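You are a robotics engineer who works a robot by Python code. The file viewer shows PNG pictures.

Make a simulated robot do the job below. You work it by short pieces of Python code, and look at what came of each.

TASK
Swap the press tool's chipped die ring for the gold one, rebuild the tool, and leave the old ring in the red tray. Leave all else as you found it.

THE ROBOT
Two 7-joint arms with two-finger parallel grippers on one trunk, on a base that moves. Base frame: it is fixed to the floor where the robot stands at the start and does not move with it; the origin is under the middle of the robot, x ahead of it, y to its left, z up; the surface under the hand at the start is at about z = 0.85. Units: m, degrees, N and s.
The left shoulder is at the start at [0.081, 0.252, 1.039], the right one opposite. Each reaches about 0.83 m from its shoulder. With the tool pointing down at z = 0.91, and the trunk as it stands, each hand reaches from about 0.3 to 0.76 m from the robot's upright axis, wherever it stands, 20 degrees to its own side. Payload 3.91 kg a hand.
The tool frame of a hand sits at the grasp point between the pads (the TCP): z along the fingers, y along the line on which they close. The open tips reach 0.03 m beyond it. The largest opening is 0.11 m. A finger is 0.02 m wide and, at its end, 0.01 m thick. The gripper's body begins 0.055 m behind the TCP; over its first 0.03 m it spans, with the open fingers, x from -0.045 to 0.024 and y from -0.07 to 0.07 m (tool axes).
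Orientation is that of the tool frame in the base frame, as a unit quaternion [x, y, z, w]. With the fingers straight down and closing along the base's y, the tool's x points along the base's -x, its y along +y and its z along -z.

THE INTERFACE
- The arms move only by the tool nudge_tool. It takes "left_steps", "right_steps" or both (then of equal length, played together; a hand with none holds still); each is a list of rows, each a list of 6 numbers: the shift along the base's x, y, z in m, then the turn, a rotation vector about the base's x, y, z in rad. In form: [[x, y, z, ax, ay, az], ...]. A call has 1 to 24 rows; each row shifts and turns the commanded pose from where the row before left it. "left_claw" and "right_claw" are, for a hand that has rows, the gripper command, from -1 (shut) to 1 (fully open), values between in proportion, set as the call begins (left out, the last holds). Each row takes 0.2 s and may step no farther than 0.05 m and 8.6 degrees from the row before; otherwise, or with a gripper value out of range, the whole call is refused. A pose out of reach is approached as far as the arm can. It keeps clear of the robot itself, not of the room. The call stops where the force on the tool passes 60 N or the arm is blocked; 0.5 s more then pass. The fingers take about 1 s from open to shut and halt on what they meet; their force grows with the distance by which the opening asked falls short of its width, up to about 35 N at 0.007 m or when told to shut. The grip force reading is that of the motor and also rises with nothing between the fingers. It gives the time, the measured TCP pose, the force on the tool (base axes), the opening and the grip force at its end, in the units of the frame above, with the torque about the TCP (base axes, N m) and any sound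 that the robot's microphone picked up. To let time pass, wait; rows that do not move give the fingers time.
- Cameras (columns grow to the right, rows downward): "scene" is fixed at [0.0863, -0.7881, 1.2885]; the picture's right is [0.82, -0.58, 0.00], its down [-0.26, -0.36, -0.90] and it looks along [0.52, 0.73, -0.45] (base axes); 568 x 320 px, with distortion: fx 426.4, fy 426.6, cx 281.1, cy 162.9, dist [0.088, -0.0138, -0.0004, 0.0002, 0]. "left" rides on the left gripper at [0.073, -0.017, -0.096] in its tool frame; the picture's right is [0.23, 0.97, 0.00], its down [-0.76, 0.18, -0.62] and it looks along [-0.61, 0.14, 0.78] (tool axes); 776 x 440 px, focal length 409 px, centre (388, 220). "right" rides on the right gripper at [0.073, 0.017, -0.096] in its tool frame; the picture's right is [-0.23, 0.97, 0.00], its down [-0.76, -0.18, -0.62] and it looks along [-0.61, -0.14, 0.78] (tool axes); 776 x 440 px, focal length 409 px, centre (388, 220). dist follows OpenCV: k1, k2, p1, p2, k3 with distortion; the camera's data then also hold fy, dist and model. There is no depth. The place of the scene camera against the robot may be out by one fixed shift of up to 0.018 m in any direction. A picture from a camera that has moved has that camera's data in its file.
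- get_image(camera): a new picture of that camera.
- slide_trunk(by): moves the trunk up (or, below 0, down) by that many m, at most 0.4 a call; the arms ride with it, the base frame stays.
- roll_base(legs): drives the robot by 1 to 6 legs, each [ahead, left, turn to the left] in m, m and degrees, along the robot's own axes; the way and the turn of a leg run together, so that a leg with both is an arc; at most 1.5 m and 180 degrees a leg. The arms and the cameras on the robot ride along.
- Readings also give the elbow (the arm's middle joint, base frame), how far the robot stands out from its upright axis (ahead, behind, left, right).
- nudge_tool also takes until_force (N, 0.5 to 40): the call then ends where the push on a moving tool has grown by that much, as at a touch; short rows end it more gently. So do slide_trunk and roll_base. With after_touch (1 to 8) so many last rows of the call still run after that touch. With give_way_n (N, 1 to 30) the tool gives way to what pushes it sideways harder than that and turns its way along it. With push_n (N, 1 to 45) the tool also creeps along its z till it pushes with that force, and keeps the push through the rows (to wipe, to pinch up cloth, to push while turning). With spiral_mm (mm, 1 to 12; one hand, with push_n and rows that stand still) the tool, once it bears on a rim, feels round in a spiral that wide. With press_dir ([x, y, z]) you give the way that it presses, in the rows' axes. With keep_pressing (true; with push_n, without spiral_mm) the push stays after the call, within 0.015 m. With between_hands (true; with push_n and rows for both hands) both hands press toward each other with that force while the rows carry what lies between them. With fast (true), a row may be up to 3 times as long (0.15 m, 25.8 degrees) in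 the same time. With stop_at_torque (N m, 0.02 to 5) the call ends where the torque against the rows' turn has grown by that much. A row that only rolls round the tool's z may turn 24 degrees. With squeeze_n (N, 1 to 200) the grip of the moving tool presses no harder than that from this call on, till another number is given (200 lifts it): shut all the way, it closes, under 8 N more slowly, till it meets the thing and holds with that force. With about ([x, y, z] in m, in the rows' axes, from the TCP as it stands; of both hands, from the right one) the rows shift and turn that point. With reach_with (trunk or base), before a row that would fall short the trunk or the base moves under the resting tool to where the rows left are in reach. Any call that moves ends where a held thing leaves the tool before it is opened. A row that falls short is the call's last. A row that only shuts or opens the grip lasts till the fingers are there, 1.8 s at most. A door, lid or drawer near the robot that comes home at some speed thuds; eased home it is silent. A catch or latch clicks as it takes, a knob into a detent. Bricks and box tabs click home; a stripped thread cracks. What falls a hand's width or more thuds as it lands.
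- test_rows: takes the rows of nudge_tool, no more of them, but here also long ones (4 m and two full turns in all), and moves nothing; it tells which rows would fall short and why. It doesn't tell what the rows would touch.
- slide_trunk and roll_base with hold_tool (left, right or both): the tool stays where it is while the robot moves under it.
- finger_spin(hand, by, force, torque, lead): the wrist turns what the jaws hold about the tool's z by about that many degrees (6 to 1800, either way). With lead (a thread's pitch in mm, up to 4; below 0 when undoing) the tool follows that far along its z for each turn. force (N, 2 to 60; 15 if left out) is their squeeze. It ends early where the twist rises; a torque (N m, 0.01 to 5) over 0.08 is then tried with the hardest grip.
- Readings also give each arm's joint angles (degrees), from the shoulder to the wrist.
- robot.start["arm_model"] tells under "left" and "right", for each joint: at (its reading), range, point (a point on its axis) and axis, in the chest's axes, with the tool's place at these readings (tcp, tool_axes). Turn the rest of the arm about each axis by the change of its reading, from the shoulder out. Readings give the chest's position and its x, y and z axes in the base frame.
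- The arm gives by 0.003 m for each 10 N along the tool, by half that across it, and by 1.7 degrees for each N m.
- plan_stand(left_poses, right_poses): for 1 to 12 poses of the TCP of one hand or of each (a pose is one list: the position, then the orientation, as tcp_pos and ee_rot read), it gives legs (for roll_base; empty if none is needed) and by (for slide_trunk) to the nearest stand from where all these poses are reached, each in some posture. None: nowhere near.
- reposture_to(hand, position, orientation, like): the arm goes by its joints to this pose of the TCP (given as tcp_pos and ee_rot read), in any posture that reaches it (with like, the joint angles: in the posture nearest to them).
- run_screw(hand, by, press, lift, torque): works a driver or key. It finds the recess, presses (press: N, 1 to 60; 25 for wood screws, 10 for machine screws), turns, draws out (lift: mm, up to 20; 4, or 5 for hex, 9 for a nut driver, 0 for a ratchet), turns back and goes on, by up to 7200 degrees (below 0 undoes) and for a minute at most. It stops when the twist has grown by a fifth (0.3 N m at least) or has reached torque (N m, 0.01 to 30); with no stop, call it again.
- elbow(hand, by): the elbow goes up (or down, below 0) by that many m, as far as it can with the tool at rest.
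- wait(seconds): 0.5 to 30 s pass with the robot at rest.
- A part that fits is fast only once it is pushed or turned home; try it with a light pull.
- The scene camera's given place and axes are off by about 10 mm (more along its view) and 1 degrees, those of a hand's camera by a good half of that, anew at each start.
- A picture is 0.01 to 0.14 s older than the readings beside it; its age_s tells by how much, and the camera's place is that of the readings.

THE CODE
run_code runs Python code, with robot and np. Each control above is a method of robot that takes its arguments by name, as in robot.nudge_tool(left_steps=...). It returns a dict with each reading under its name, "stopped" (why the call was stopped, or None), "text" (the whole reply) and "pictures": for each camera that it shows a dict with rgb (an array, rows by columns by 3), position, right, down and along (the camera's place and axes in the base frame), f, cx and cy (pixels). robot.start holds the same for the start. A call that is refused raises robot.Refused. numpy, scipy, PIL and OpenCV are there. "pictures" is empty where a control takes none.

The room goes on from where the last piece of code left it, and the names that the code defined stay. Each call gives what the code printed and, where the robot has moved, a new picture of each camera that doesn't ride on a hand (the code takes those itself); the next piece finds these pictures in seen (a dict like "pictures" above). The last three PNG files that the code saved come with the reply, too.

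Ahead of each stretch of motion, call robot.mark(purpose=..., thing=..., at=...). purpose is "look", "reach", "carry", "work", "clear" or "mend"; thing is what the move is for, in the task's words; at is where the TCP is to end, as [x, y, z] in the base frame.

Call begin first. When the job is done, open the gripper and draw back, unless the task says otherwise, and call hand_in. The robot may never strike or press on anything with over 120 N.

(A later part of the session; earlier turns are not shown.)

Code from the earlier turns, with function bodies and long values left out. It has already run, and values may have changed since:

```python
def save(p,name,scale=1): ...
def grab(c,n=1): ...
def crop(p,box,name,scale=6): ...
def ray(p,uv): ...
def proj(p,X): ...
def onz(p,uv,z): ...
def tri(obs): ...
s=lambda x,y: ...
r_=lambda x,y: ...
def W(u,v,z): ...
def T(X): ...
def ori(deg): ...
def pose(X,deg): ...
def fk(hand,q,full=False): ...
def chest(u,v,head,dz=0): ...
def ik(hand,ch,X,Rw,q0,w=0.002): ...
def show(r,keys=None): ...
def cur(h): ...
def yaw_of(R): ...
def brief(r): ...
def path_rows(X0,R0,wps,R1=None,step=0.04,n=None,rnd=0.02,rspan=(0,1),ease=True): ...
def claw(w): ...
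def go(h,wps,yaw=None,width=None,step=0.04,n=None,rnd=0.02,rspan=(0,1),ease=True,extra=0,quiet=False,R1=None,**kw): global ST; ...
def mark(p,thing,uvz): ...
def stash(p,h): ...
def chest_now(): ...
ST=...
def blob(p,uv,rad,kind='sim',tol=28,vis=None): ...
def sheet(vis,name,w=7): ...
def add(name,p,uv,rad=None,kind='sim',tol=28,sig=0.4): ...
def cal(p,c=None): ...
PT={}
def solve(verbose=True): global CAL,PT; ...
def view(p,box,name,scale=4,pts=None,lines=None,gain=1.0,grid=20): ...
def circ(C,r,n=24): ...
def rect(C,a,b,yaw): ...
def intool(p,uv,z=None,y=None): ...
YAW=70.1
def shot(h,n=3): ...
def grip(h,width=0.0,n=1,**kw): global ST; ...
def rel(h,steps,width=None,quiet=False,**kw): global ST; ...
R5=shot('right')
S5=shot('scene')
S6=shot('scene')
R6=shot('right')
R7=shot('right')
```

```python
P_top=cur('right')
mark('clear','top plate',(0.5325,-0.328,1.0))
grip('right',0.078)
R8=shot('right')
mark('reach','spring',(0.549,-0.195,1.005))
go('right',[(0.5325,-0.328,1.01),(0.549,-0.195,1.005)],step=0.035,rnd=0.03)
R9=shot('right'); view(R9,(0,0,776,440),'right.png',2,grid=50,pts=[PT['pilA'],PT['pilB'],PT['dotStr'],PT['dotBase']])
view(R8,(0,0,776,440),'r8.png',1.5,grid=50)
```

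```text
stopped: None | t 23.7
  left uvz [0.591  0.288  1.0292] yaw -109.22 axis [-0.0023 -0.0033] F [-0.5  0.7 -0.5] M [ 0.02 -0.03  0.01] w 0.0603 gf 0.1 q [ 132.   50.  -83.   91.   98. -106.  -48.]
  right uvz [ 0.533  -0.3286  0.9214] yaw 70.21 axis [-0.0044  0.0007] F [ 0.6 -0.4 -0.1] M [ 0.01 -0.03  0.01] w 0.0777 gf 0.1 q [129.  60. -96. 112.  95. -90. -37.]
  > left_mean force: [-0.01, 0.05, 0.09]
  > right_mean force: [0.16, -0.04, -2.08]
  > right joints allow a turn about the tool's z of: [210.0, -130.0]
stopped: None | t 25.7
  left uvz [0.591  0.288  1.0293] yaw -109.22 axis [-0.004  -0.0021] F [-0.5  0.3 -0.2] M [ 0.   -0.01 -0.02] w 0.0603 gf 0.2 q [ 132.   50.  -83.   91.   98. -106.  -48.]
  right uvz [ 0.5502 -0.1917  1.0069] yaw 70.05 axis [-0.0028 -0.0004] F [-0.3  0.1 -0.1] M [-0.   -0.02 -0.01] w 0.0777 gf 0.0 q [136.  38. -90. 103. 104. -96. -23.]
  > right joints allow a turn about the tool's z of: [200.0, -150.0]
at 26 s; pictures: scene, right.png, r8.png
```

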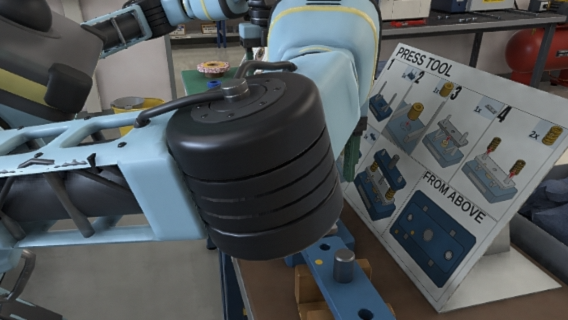

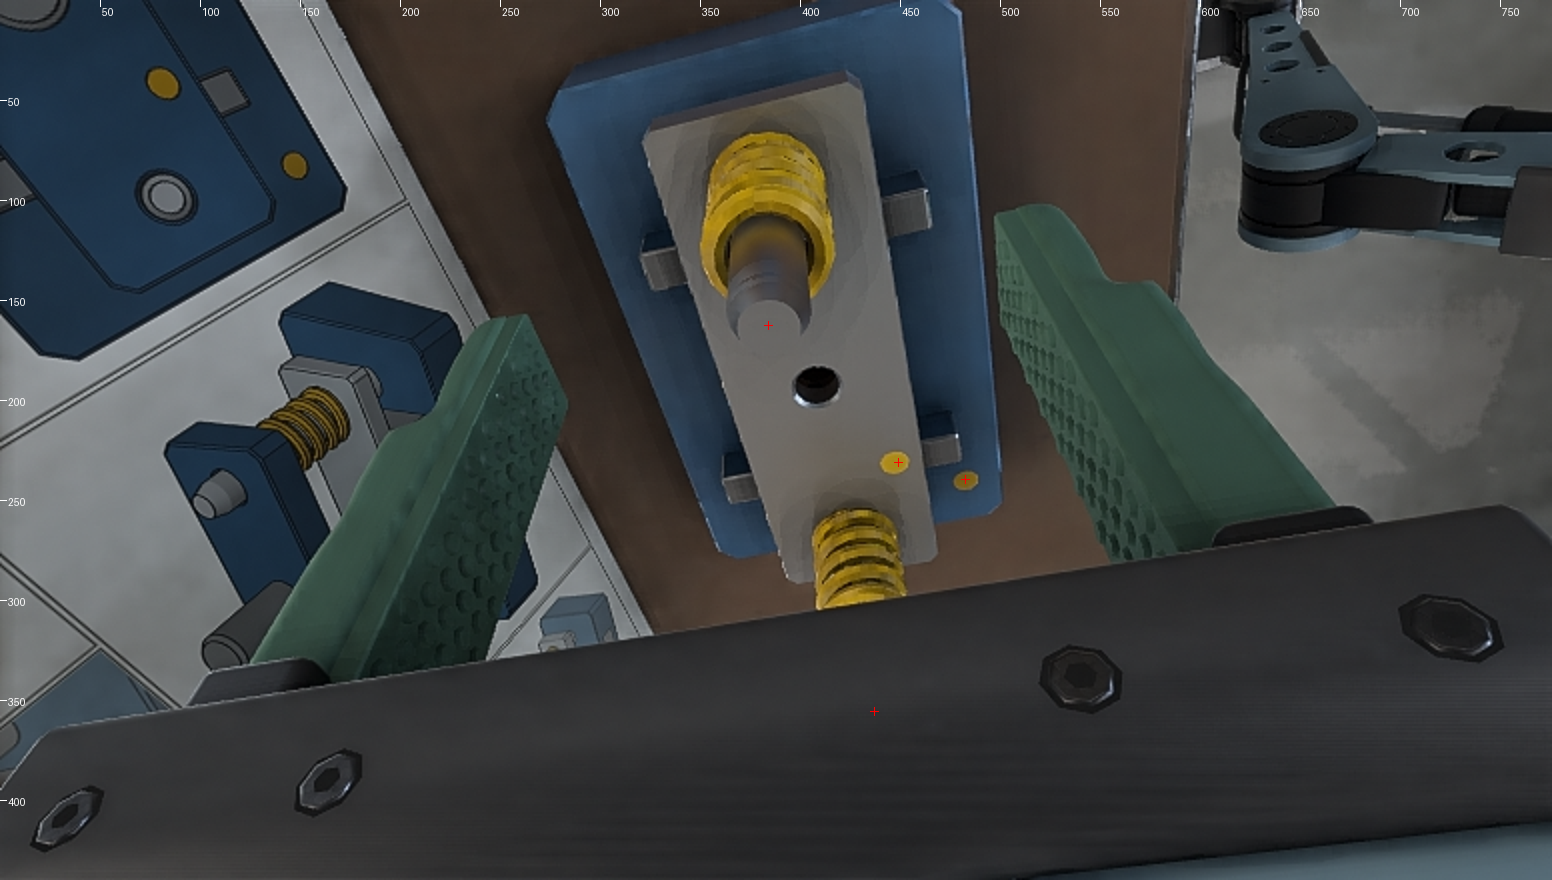

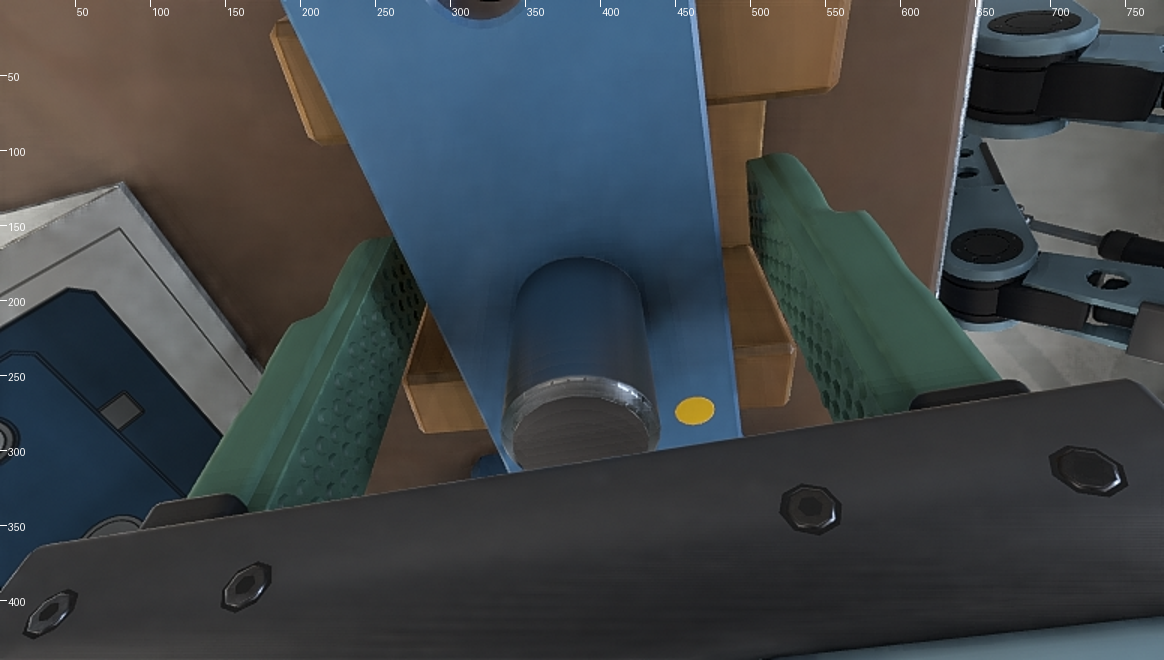

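```python
r=robot.get_image(camera='right'); print(r.keys(), r['text'])
vis=[]
add('dotStr',R9,(447,231),11,'yellow'); add('dotBase',R9,(483,240),10,'yellow'); add('cdot1',R9,(147.5,82.5),12,'yellow'); add('cdot2',R9,(82,42),13,'yellow')
add('pilA',R9,(384.5,163.5),sig=0.8)
solve()
def fitcirc(p,uvs,z):
    X=np.array([T(onz(cal(p),uv,z))[:2] for uv in uvs])
    A=np.c_[2*X,np.ones(len(X))]; s_=np.linalg.lstsq(A,(X**2).sum(1),rcond=None)[0]
    return s_[:2],np.sqrt(s_[2]+s_[:2]@s_[:2])
A=T(PT['pilA'])
view(R9,(310,20,490,310),'r9.png',4.5,lines=[circ(W(A[0],A[1],0.947),0.0135),circ(W(A[0],A[1],0.908),0.0135),circ(W(A[0],A[1],0.965),0.0075)],gain=1.3)
for n,uv in [('L',(642/2,142/2)),('L',(783/2,577/2)),('R',(863/2,92/2)),('R',(938/2,553/2)),('near',(652/2,128/2)),('near',(848/2,82/2)),('far',(792/2,584/2)),('hole',(817/2,386/2))]:
    print(n,T(onz(cal(R9),uv,PT['dotStr'][2])))
```

```text
dict_keys(['stopped', 'text', 'taken', 'pictures']) taken
dotStr right [447.32 231.35] [10.4 13.7]
dotBase right [483.   240.33] [ 8.6 12. ]
cdot1 right [147.55  82.77] [11.2 13.5]
cdot2 right [81.59 41.78] [13.1 17.4]
left [-3.2  3.7  0.9] [ 0.32  0.07 -0.11] sd [1.1 2.1 2.4] [0.26 0.2  0.12]
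right [-0.2  2.6  2. ] [0.18 0.81 0.11] sd [0.5 1.9 2.3] [0.07 0.07 0.09]
scene [ 1.7 -4.2 20.8] [ 0.06 -0.17  0.2 ] sd [2.8 4.3 2.7] [0.27 0.21 0.22]
dotTop [ 0.5305 -0.0931  0.9629] sd [0.4 0.3 3. ] res [0.9, 0.2, 0.2, 0.3, 0.5]
dotStr [ 0.5313 -0.0927  0.9081] sd [0.5 0.6 3. ] res [0.9, 1.4, 0.2, 0.3]
dotBase [ 0.5076 -0.0569  0.8828] sd [0.4 1.1 3.2] res [0.1, 0.3, 0.3, 0.6]
pilA [ 0.5489 -0.1891  0.9764] sd [0.4 0.4 2.9] res [0.2, 0.1, 0.4, 0.4, 0.3]
pilB [ 0.5499 -0.0651  0.9757] sd [0.6 0.4 3. ] res [0.9, 0.1, 0.2, 0.3]
shank [ 0.5492 -0.1273  0.9968] sd [1.1 1.5 3.5] res [0.1, 0.1]
cdot1 [ 0.6699 -0.2165  0.8883] sd [0.8 0.5 3.1] res [0.7, 0.2, 0.8, 0.2, 0.7]
cdot2 [ 0.6786 -0.2437  0.9031] sd [0.8 0.5 3. ] res [0.9, 0.2, 1.1, 0.0, 0.9]
cshank [ 0.6857 -0.2702  0.9158] sd [0.8 0.6 3. ] res [0.6, 0.5, 0.2, 0.1]
gold [0.6179 0.2735 0.8714] sd [0.5 0.6 3.3] res [3.2, 0.4, 0.5, 0.2]
L [ 0.575  -0.206   0.9081]
L [ 0.5772 -0.0505  0.9081]
R [ 0.5222 -0.2046  0.9081]
R [ 0.5228 -0.0489  0.9081]
near [ 0.5717 -0.2085  0.9081]
near [ 0.5252 -0.2076  0.9081]
far [ 0.575  -0.0462  0.9081]
hole [ 0.549  -0.1274  0.9081]
at 26 s; pictures: r9.png
```

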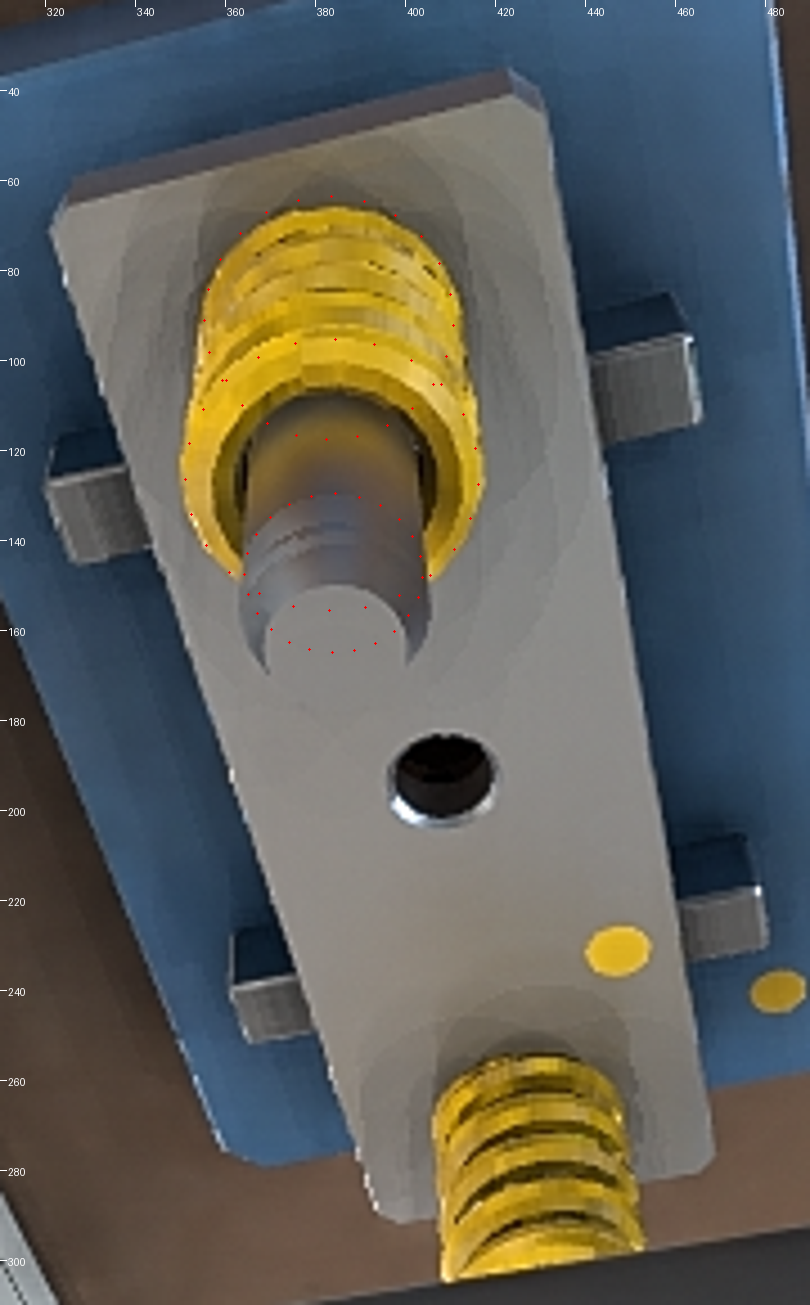

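```python
mark('reach','spring',(0.5492,-0.189,0.947))
go('right',[(0.5492,-0.189,0.985),(0.5492,-0.189,0.947)],width=0.05,step=0.025,rnd=0.01)
R10=shot('right')
grip('right',0.0,squeeze_n=15)
G_A=cur('right')
R11=shot('right'); view(R11,(200,40,600,340),'right.png',3,grid=50)
```

```text
stopped: None | t 26.9
  left uvz [0.591  0.288  1.0293] yaw -109.22 axis [-0.0023 -0.0033] F [ 0.4 -0.4 -0.1] M [-0.01  0.01  0.01] w 0.0603 gf 0.1 q [ 132.   50.  -83.   91.   98. -106.  -48.]
  right uvz [ 0.5483 -0.1905  0.947 ] yaw 70.05 axis [-0.0028 -0.0004] F [-0.2  0.6  0.2] M [-0.01 -0.   -0.02] w 0.0499 gf 0.1 q [131.  39. -94. 106.  98. -91. -21.]
  > right joints allow a turn about the tool's z of: [190.0, -150.0]
stopped: None | t 28.4
  left uvz [0.5912 0.2886 1.027 ] yaw -109.22 axis [-0.0023 -0.0033] F [0.4 0.4 0.1] M [-0.    0.01  0.01] w 0.0603 gf 0.1 q [ 132.   50.  -83.   91.   98. -106.  -48.]
  right uvz [ 0.5496 -0.1888  0.9457] yaw 69.89 axis [0. 0.] F [6.6 1.1 0. ] M [-0.01 -0.01  0.  ] w 0.0278 gf 12.9 q [131.  39. -94. 106.  98. -90. -21.]
  > left_mean force: [0.14, -0.11, 0.1]
  > right_mean force: [1.45, -0.5, -0.08]
  > right joints allow a turn about the tool's z of: [190.0, -150.0]
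at 28 s; pictures: scene, right.png
```

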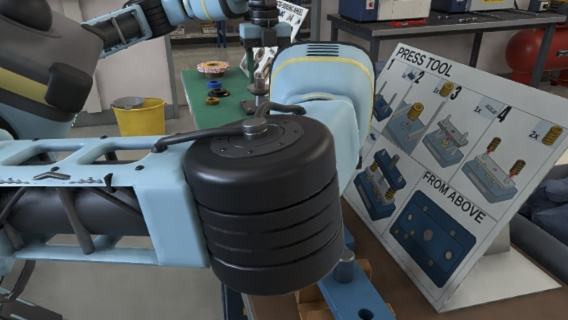

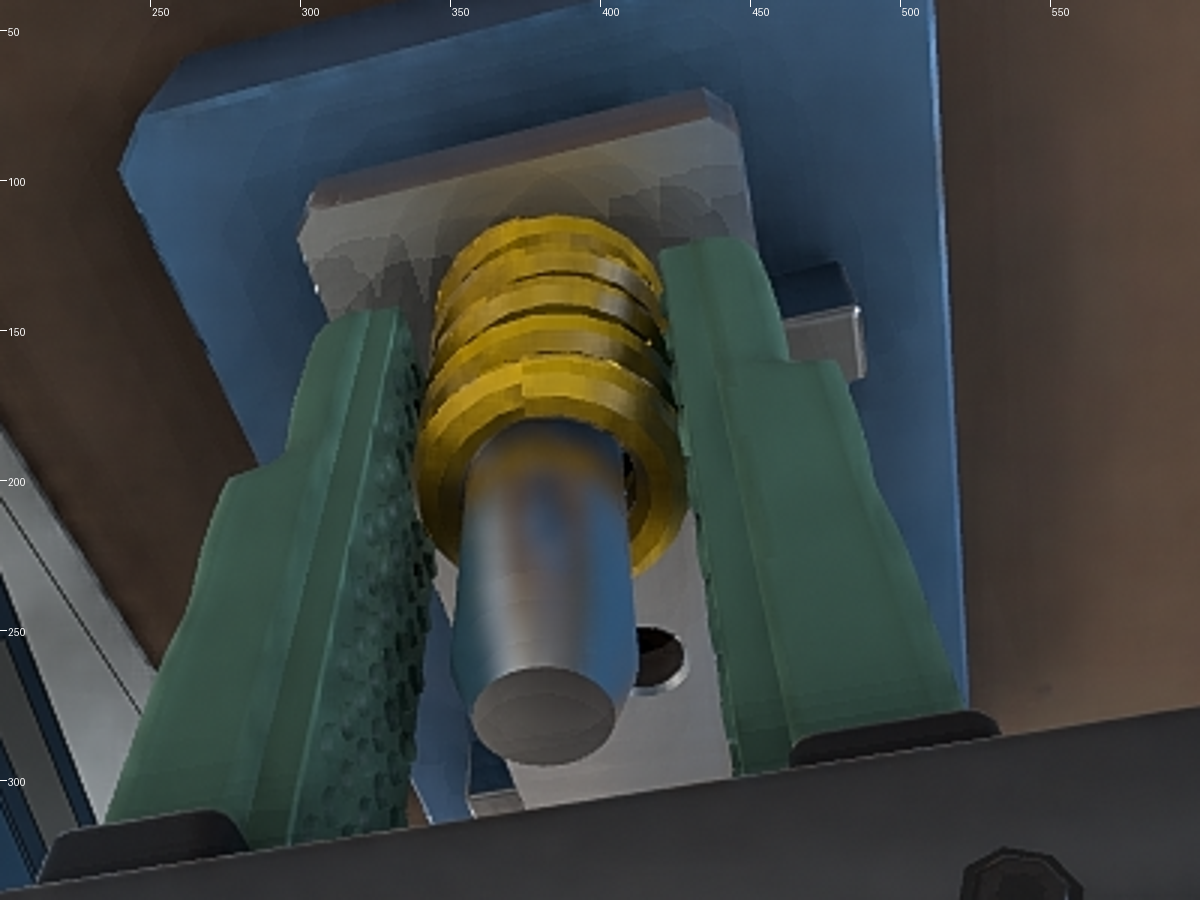

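```python
def rows_uvz(h,wps,**kw):
    X0,Rr=cur(h); return path_rows(X0,Rr,[W(*w) for w in wps],**kw)
mark('carry','spring',(0.51,0.10,0.892))
lift=[[float(x) for x in np.r_[W(*d),0,0,0]] for d in [(0.0018,0,0.005),(0,0,0.012),(0,0,0.018),(0,0,0.02),(0,0,0.02)]]
X0=cur('right')[0]+W(0.0005,0,0.075)
rest_=path_rows(X0,cur('right')[1],[W(0.550,-0.189,1.042),W(0.51,-0.06,1.042),W(0.51,0.10,1.0),W(0.51,0.10,0.905)],step=0.035,rnd=[0.012,0.05,0.05])
print(len(lift+rest_),robot.test_rows(right_steps=lift+rest_)['text'])
X=cur('right')[0].copy()
for r in lift+rest_: X=X+r[:3]; print(T(X))
```

```text
18 every row is in reach
[ 0.5514 -0.1888  0.9507]
[ 0.5514 -0.1888  0.9627]
[ 0.5514 -0.1888  0.9807]
[ 0.5514 -0.1888  1.0007]
[ 0.5514 -0.1888  1.0207]
[ 0.5503 -0.1858  1.0396]
[ 0.5407 -0.1548  1.042 ]
[ 0.5309 -0.1232  1.042 ]
[ 0.5216 -0.0916  1.0416]
[ 0.5149 -0.0594  1.0388]
[ 0.5117 -0.027   1.033 ]
[0.5113 0.005  1.0249]
[0.5113 0.0369 1.0166]
[0.5113 0.0682 1.0064]
[0.5113 0.0923 0.9846]
[0.5113 0.1    0.9529]
[0.5113 0.1    0.9199]
[0.5113 0.1    0.905 ]
at 28 s; pictures: scene
```

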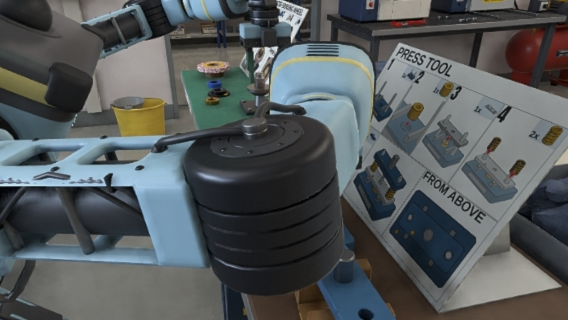

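```python
ST=robot.nudge_tool(right_steps=lift+rest_); brief(ST)
R12=shot('right')
if not ST['stopped']:
    rel('right',[(0,0,-0.004),(0,0,-0.003)]+[(0,0,-0.002)]*7,until_force=3)
R13=shot('right'); view(R13,(200,40,600,340),'right.png',3,grid=50)
L3=shot('left'); view(L3,(0,0,776,440),'left.png',1.5,grid=50)
```

```text
stopped: None | t 32.5
  left uvz [0.591  0.2896 1.0284] yaw -109.22 axis [-0.0023 -0.0033] F [-0.4  1.2  0.7] M [-0.   -0.02 -0.02] w 0.0603 gf 0.0 q [ 132.   50.  -82.   91.   98. -106.  -48.]
  right uvz [0.5095 0.0966 0.9051] yaw 69.89 axis [0. 0.] F [-0.3  0.4 -0.3] M [ 0.   -0.01  0.02] w 0.0278 gf 13.2 q [130.  -7. -98.  78. 100. -83.  -4.]
  > right joints allow a turn about the tool's z of: [180.0, -160.0]
stopped: stopped in row 6 (right hand): the force on the tool changed by as much as was asked; the commanded pose now lies on the row's line, as far along as the tool got | t 34.2
  left uvz [0.591  0.2895 1.0281] yaw -109.22 axis [-0.0023 -0.0033] F [0.4 0.8 0.7] M [ 0.02 -0.03  0.01] w 0.0603 gf 0.0 q [ 132.   50.  -82.   91.   98. -106.  -48.]
  right uvz [0.5112 0.0965 0.8939] yaw 69.89 axis [-0.0016  0.0012] F [-0.3 -0.7  0.3] M [ 0.02 -0.03 -0.02] w 0.0278 gf 12.7 q [129.  -8. -99.  78. 100. -82.  -5.]
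  > right joints allow a turn about the tool's z of: [180.0, -160.0]
  > stopped in row 6 (right hand): the force on the tool changed by as much as was asked; the commanded pose now lies on the row's line, as far along as the tool got
at 34 s; pictures: scene, right.png, left.png
```

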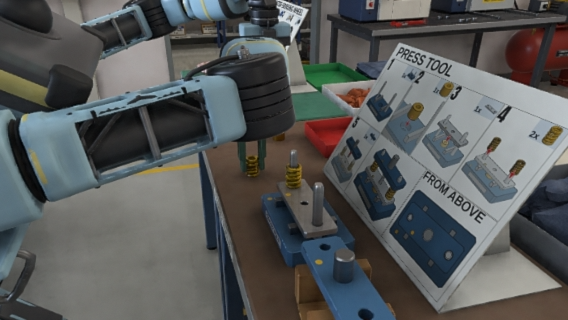

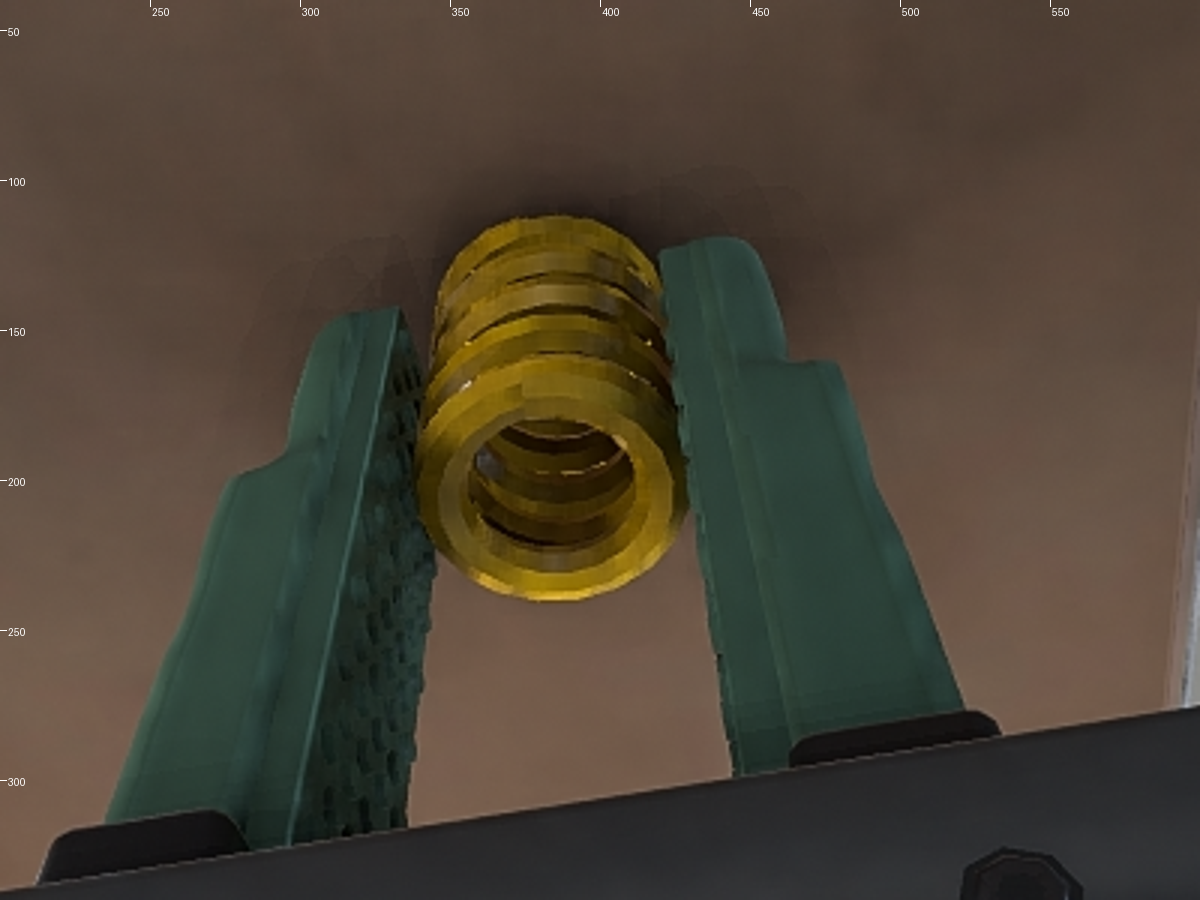

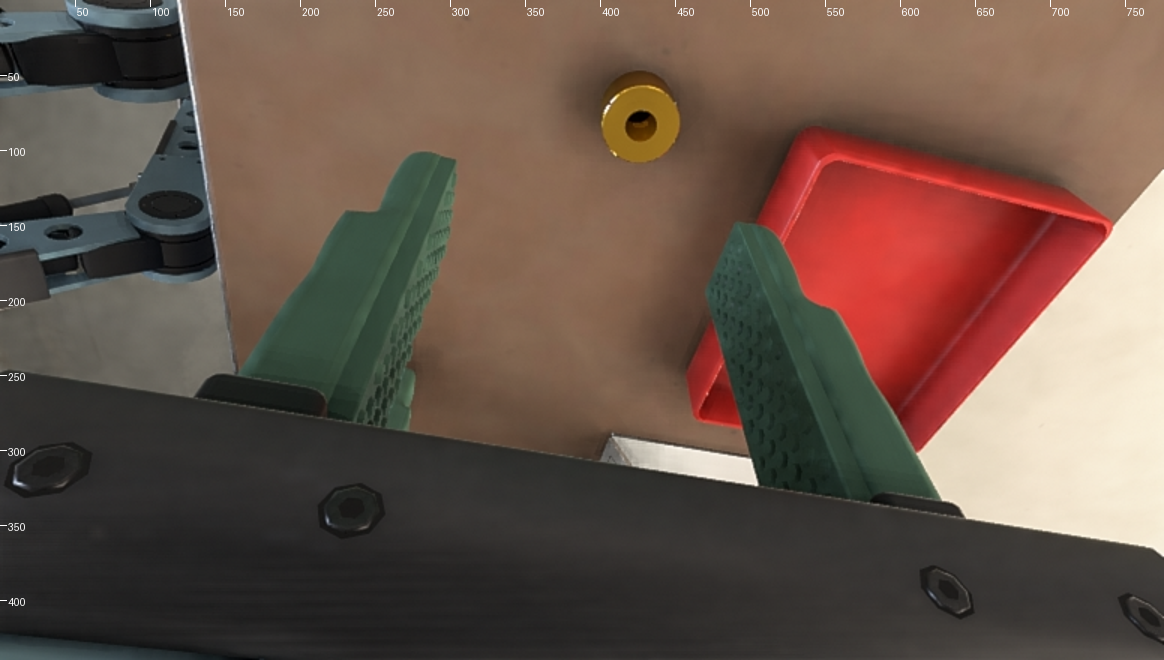

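```python
P_A=cur('right')
mark('clear','spring',(0.511,0.0965,0.96))
grip('right',0.05)
R14=shot('right')
mark('reach','second spring',(0.5514,-0.065,1.0))
go('right',[(0.511,0.0965,0.97),(0.5514,-0.03,1.012),(0.5514,-0.065,1.003)],yaw=YAW,step=0.035,rnd=0.03)
R15=shot('right')
B=T(PT['pilB'])
view(R15,(200,0,600,300),'right.png',3,grid=50,lines=[circ(W(B[0],B[1],0.947),0.014)],pts=[PT['pilB'],PT['dotStr'],PT['dotBase']])
```

```text
stopped: None | t 34.7
  left uvz [0.5911 0.2895 1.0281] yaw -109.22 axis [-0.0023 -0.0033] F [0.4 0.4 0.5] M [ 0.03 -0.04 -0.01] w 0.0603 gf 0.0 q [ 132.   50.  -82.   91.   98. -106.  -48.]
  right uvz [0.5112 0.0965 0.8939] yaw 69.89 axis [-0.0016  0.0012] F [ 1.5 -0.1  0.9] M [0.03 0.01 0.01] w 0.0494 gf 0.1 q [129.  -8. -99.  78. 100. -82.  -4.]
  > left_mean force: [-0.05, 0.27, -0.31]
  > right_mean force: [-0.16, 0.15, 0.45]
  > right joints allow a turn about the tool's z of: [180.0, -160.0]
stopped: None | t 36.7
  left uvz [0.5911 0.2895 1.028 ] yaw -109.22 axis [-0.0023 -0.0033] F [ 1.   0.4 -0.5] M [ 0.01  0.   -0.01] w 0.0603 gf 0.0 q [ 132.   50.  -82.   91.   98. -106.  -48.]
  right uvz [ 0.5488 -0.0659  1.0015] yaw 70.05 axis [-0.0004  0.0028] F [ 0.2 -0.7 -0.4] M [ 0.02 -0.02  0.01] w 0.0494 gf 0.0 q [137.  18. -92.  93. 105. -92. -14.]
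  > right joints allow a turn about the tool's z of: [200.0, -160.0]
at 37 s; pictures: scene, right.png
```

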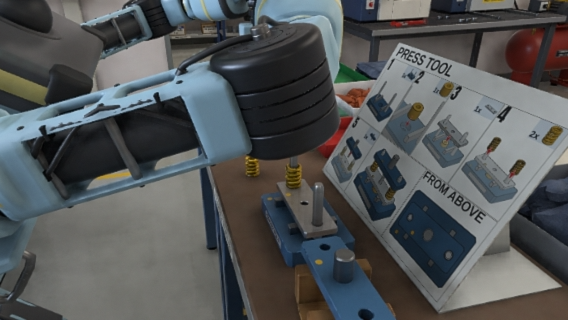

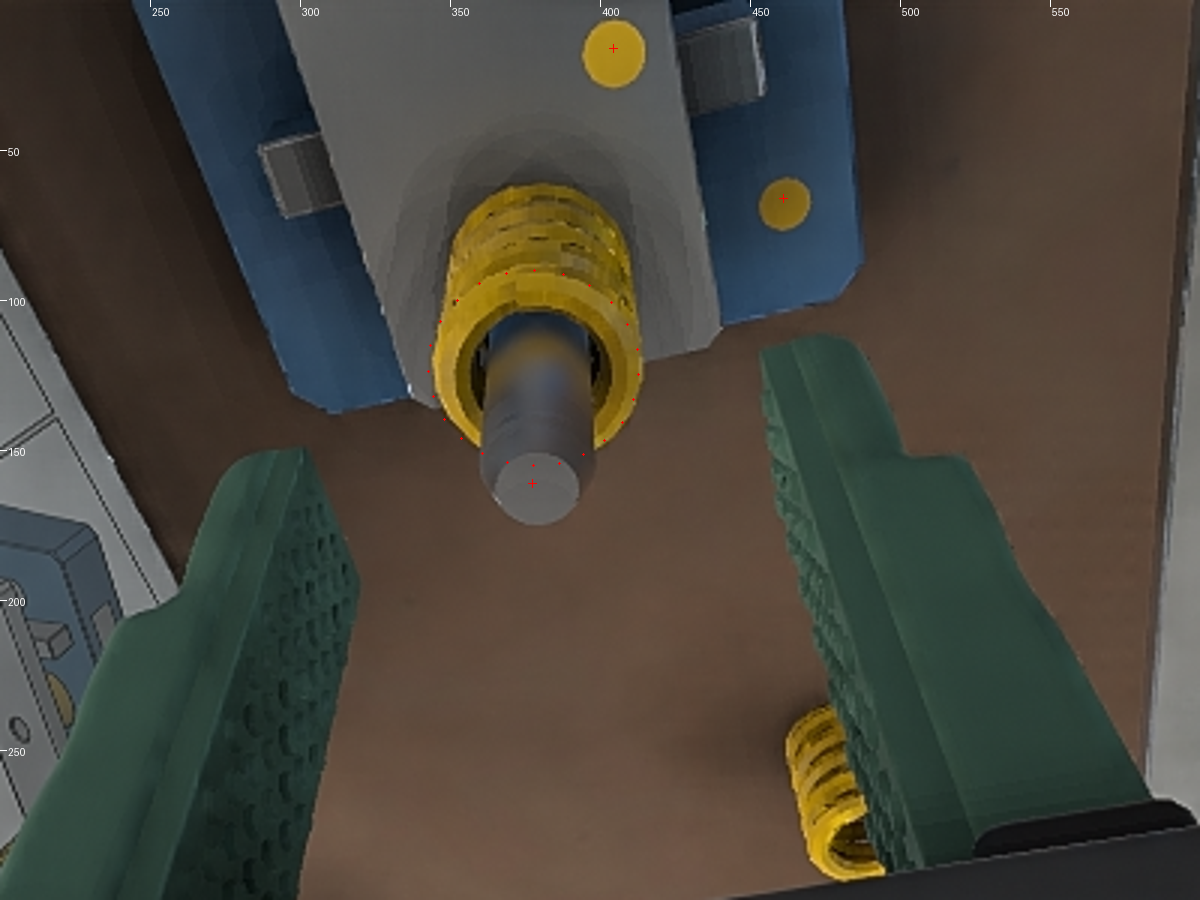

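```python
mark('reach','second spring',(0.551,-0.0646,0.946))
go('right',[(0.551,-0.0646,0.985),(0.551,-0.0646,0.946)],step=0.025,rnd=0.01)
R16=shot('right')
grip('right',0.0,squeeze_n=15)
G_B=cur('right')
R17=shot('right'); view(R17,(200,40,600,340),'right.png',3,grid=50)
```

```text
stopped: None | t 38.0
  left uvz [0.5909 0.2897 1.0286] yaw -109.06 axis [-0.0007 -0.0044] F [-0.1  0.2 -1.3] M [-0.05  0.02  0.01] w 0.0603 gf 0.1 q [ 133.   50.  -82.   91.   98. -106.  -48.]
  right uvz [ 0.5499 -0.0617  0.9466] yaw 70.05 axis [0. 0.] F [ 0.  -0.3  0.4] M [ 0.05 -0.02  0.02] w 0.0494 gf 0.1 q [134.  18. -96.  95. 102. -87. -13.]
  > right joints allow a turn about the tool's z of: [190.0, -160.0]
stopped: None | t 39.5
  left uvz [0.5911 0.2895 1.0281] yaw -109.22 axis [-0.0023 -0.0033] F [-0.6  0.8 -0.4] M [ 0.   -0.04 -0.02] w 0.0603 gf 0.1 q [ 133.   50.  -82.   91.   98. -106.  -48.]
  right uvz [ 0.5522 -0.0618  0.9462] yaw 70.05 axis [-0.0004  0.0028] F [ 0.1 -0.4 -0.2] M [0.01 0.   0.01] w 0.0278 gf 13.4 q [134.  18. -96.  95. 102. -87. -13.]
  > left_mean force: [0.08, 0.19, 0.06]
  > right_mean force: [0.06, 0.02, 0.05]
  > right joints allow a turn about the tool's z of: [190.0, -160.0]
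at 40 s; pictures: scene, right.png
```

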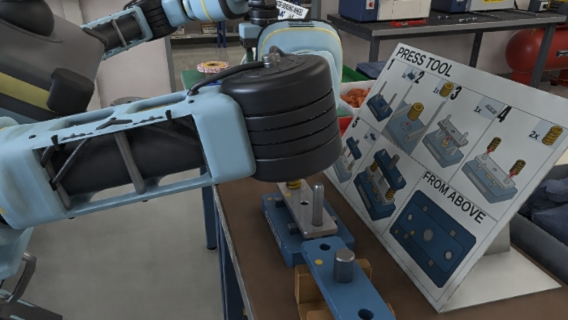

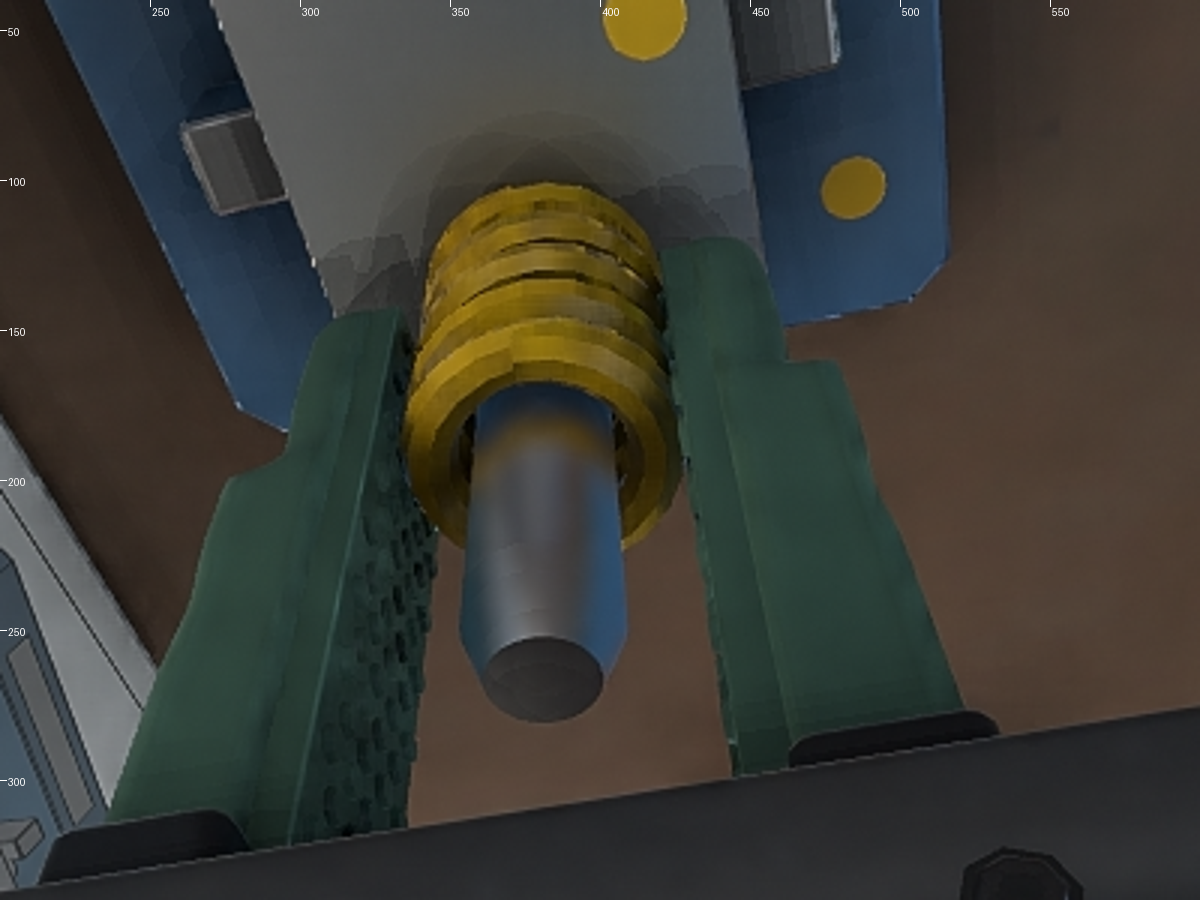

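```python
mark('carry','second spring',(0.51,0.046,0.894))
lift=[[float(x) for x in np.r_[W(*d),0,0,0]] for d in [(0,0,0.006),(0,0,0.012),(0,0,0.018),(0,0,0.02),(0,0,0.02)]]
X0=cur('right')[0]+W(0,0,0.076); c=T(X0)
rest_=path_rows(X0,cur('right')[1],[W(c[0],c[1],1.042),W(0.51,0.046,1.03),W(0.51,0.046,0.904)],step=0.035,rnd=[0.012,0.05])
ST=robot.nudge_tool(right_steps=lift+rest_); brief(ST)
if not ST['stopped']:
    rel('right',[(0,0,-0.004)]+[(0,0,-0.002)]*7,until_force=3)
R18=shot('right'); view(R18,(200,40,600,340),'right.png',3,grid=50)
```

```text
stopped: None | t 42.6
  left uvz [0.591  0.2896 1.0284] yaw -109.06 axis [-0.0007 -0.0044] F [0.9 0.  0.2] M [0.03 0.04 0.01] w 0.0603 gf 0.1 q [ 132.   50.  -83.   91.   98. -105.  -48.]
  right uvz [0.5117 0.046  0.9043] yaw 70.05 axis [-0.0004  0.0028] F [ 0.3 -0.1 -1. ] M [-0.01  0.02  0.02] w 0.0278 gf 13.6 q [ 130.    1. -100.   88.  100.  -81.   -4.]
  > right joints allow a turn about the tool's z of: [180.0, -160.0]
stopped: stopped in row 6 (right hand): the force on the tool changed by as much as was asked; the commanded pose now lies on the row's line, as far along as the tool got | t 44.3
  left uvz [0.591  0.2895 1.0281] yaw -109.22 axis [ 0.0005 -0.0028] F [-1.   0.3  0.5] M [0.02 0.01 0.02] w 0.0603 gf 0.1 q [ 132.   50.  -83.   91.   98. -105.  -48.]
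  right uvz [0.5102 0.0449 0.8935] yaw 70.05 axis [-0.0004  0.0028] F [-0.3 -0.1  1.3] M [-0.01  0.04  0.  ] w 0.0278 gf 13.0 q [ 129.    1. -100.   88.   99.  -81.   -3.]
  > right joints allow a turn about the tool's z of: [180.0, -170.0]
  > stopped in row 6 (right hand): the force on the tool changed by as much as was asked; the commanded pose now lies on the row's line, as far along as the tool got
at 44 s; pictures: scene, right.png
```

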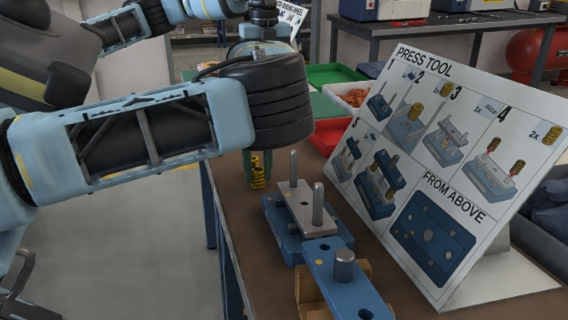

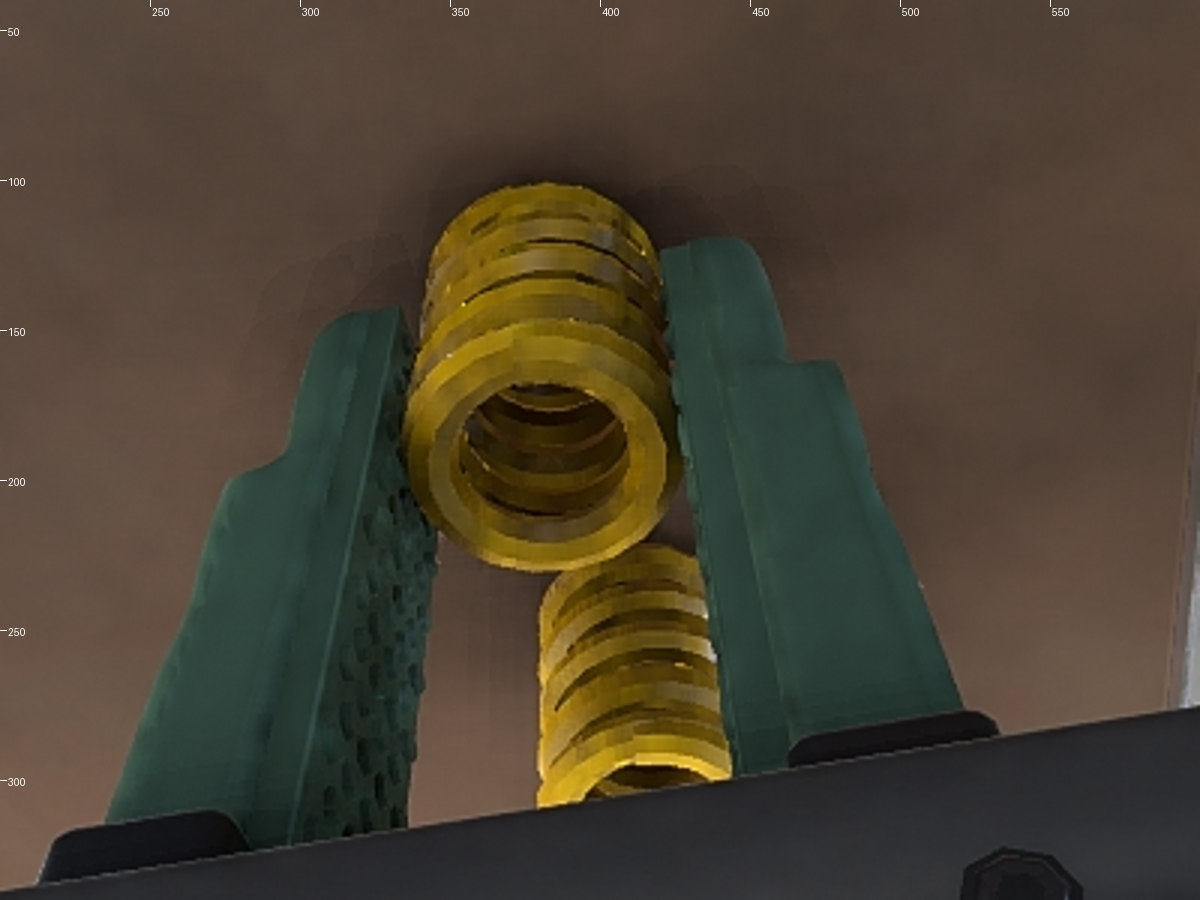

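```python
P_B=cur('right')
mark('clear','second spring',(0.510,0.045,0.96))
grip('right',0.078)
R19=shot('right')
mark('reach','stripper plate',(0.551,-0.127,0.99))
go('right',[(0.510,0.045,1.0),(0.551,-0.10,1.02),(0.551,-0.128,1.0)],yaw=YAW,step=0.035,rnd=0.035)
R20=shot('right')
view(R20,(200,0,600,300),'right.png',3,grid=50,pts=[PT['pilA'],PT['pilB'],PT['dotStr'],PT['dotBase'],W(0.549,-0.1274,0.908)])
```

```text
stopped: None | t 45.1
  left uvz [0.5911 0.2895 1.0281] yaw -109.22 axis [ 0.0005 -0.0028] F [ 0.2 -0.3  0.1] M [ 0.   -0.01  0.  ] w 0.0603 gf 0.0 q [ 132.   50.  -83.   91.   98. -105.  -48.]
  right uvz [0.5101 0.045  0.8935] yaw 70.05 axis [-0.0004  0.0028] F [ 0.8 -0.2 -0.8] M [-0.01  0.02  0.01] w 0.0782 gf 0.0 q [ 129.    1. -100.   88.   99.  -81.   -3.]
  > left_mean force: [0.19, 0.09, -0.05]
  > right_mean force: [-0.02, -0.15, 0.28]
  > right joints allow a turn about the tool's z of: [180.0, -170.0]
stopped: None | t 47.4
  left uvz [0.591  0.2897 1.0281] yaw -109.22 axis [ 0.0005 -0.0028] F [-0.7 -0.2 -0.2] M [ 0.03 -0.01  0.01] w 0.0603 gf 0.1 q [ 132.   50.  -84.   91.   98. -105.  -48.]
  right uvz [ 0.5507 -0.1275  1.0016] yaw 70.05 axis [-0.0004  0.0028] F [-0.6  0.5  0.3] M [ 0.   -0.01 -0.01] w 0.0782 gf 0.2 q [137.  28. -93.  99. 105. -92. -18.]
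  > right joints allow a turn about the tool's z of: [210.0, -150.0]
at 47 s; pictures: scene, right.png
```

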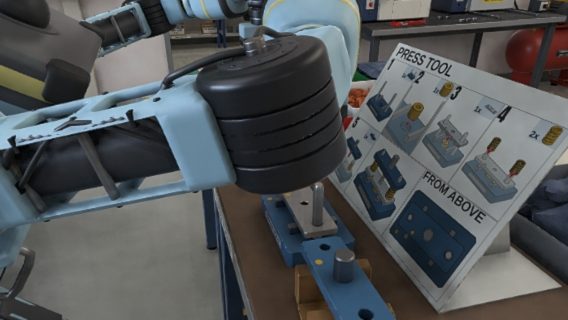

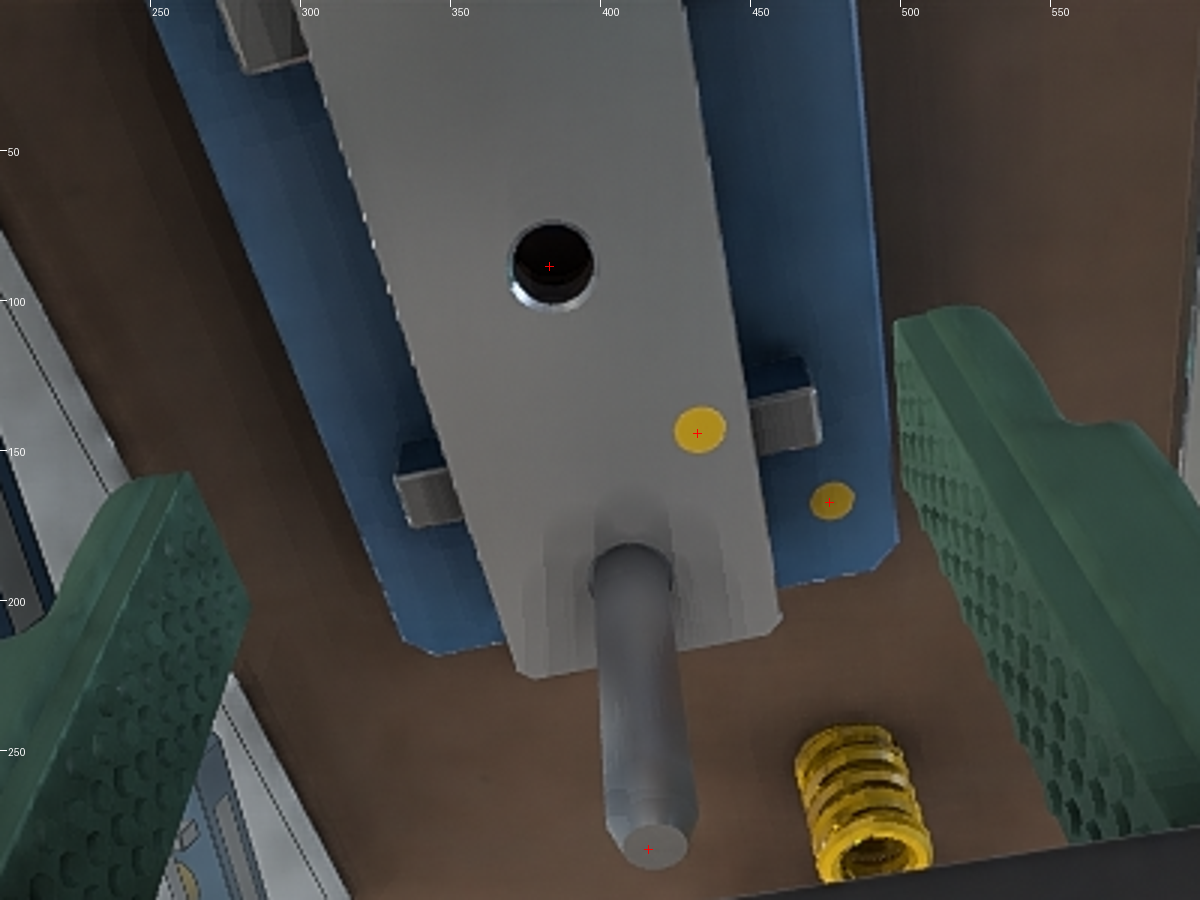

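```python
mark('reach','stripper plate',(0.5507,-0.1275,0.920))
go('right',[(0.5507,-0.1275,0.920)],step=0.022)
R21=shot('right')
if not ST['stopped']:
    grip('right',0.0,squeeze_n=200)
G_S=cur('right')
R22=shot('right'); view(R22,(0,0,776,440),'right.png',2,grid=50)
```

```text
stopped: None | t 49.0
  left uvz [0.5911 0.2895 1.0279] yaw -109.22 axis [-0.0012 -0.0016] F [-0.6  1.1  0.4] M [-0.03 -0.02 -0.01] w 0.0603 gf 0.0 q [ 132.   50.  -83.   91.   98. -105.  -48.]
  right uvz [ 0.552  -0.1279  0.9188] yaw 70.05 axis [0. 0.] F [-0.1 -0.3  0.5] M [ 0.02  0.01 -0.01] w 0.0782 gf 0.1 q [131.  29. -98. 102.  98. -85. -16.]
  > right joints allow a turn about the tool's z of: [190.0, -150.0]
stopped: None | t 50.1
  left uvz [0.5911 0.2895 1.0282] yaw -109.22 axis [ 0.0005 -0.0028] F [ 0.1  0.1 -0.6] M [0. 0. 0.] w 0.0603 gf 0.0 q [ 132.   50.  -83.   91.   98. -105.  -48.]
  right uvz [ 0.5519 -0.1278  0.919 ] yaw 70.72 axis [-0.0016  0.0012] F [-0.1  0.8  0.2] M [ 0.02 -0.03  0.  ] w 0.0536 gf 34.9 q [130.  29. -98. 102.  98. -85. -17.]
  > left_mean force: [0.04, 0.26, 0.04]
  > right_mean force: [0.19, -0.05, 0.37]
  > right joints allow a turn about the tool's z of: [190.0, -150.0]
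at 50 s; pictures: scene, right.png
```

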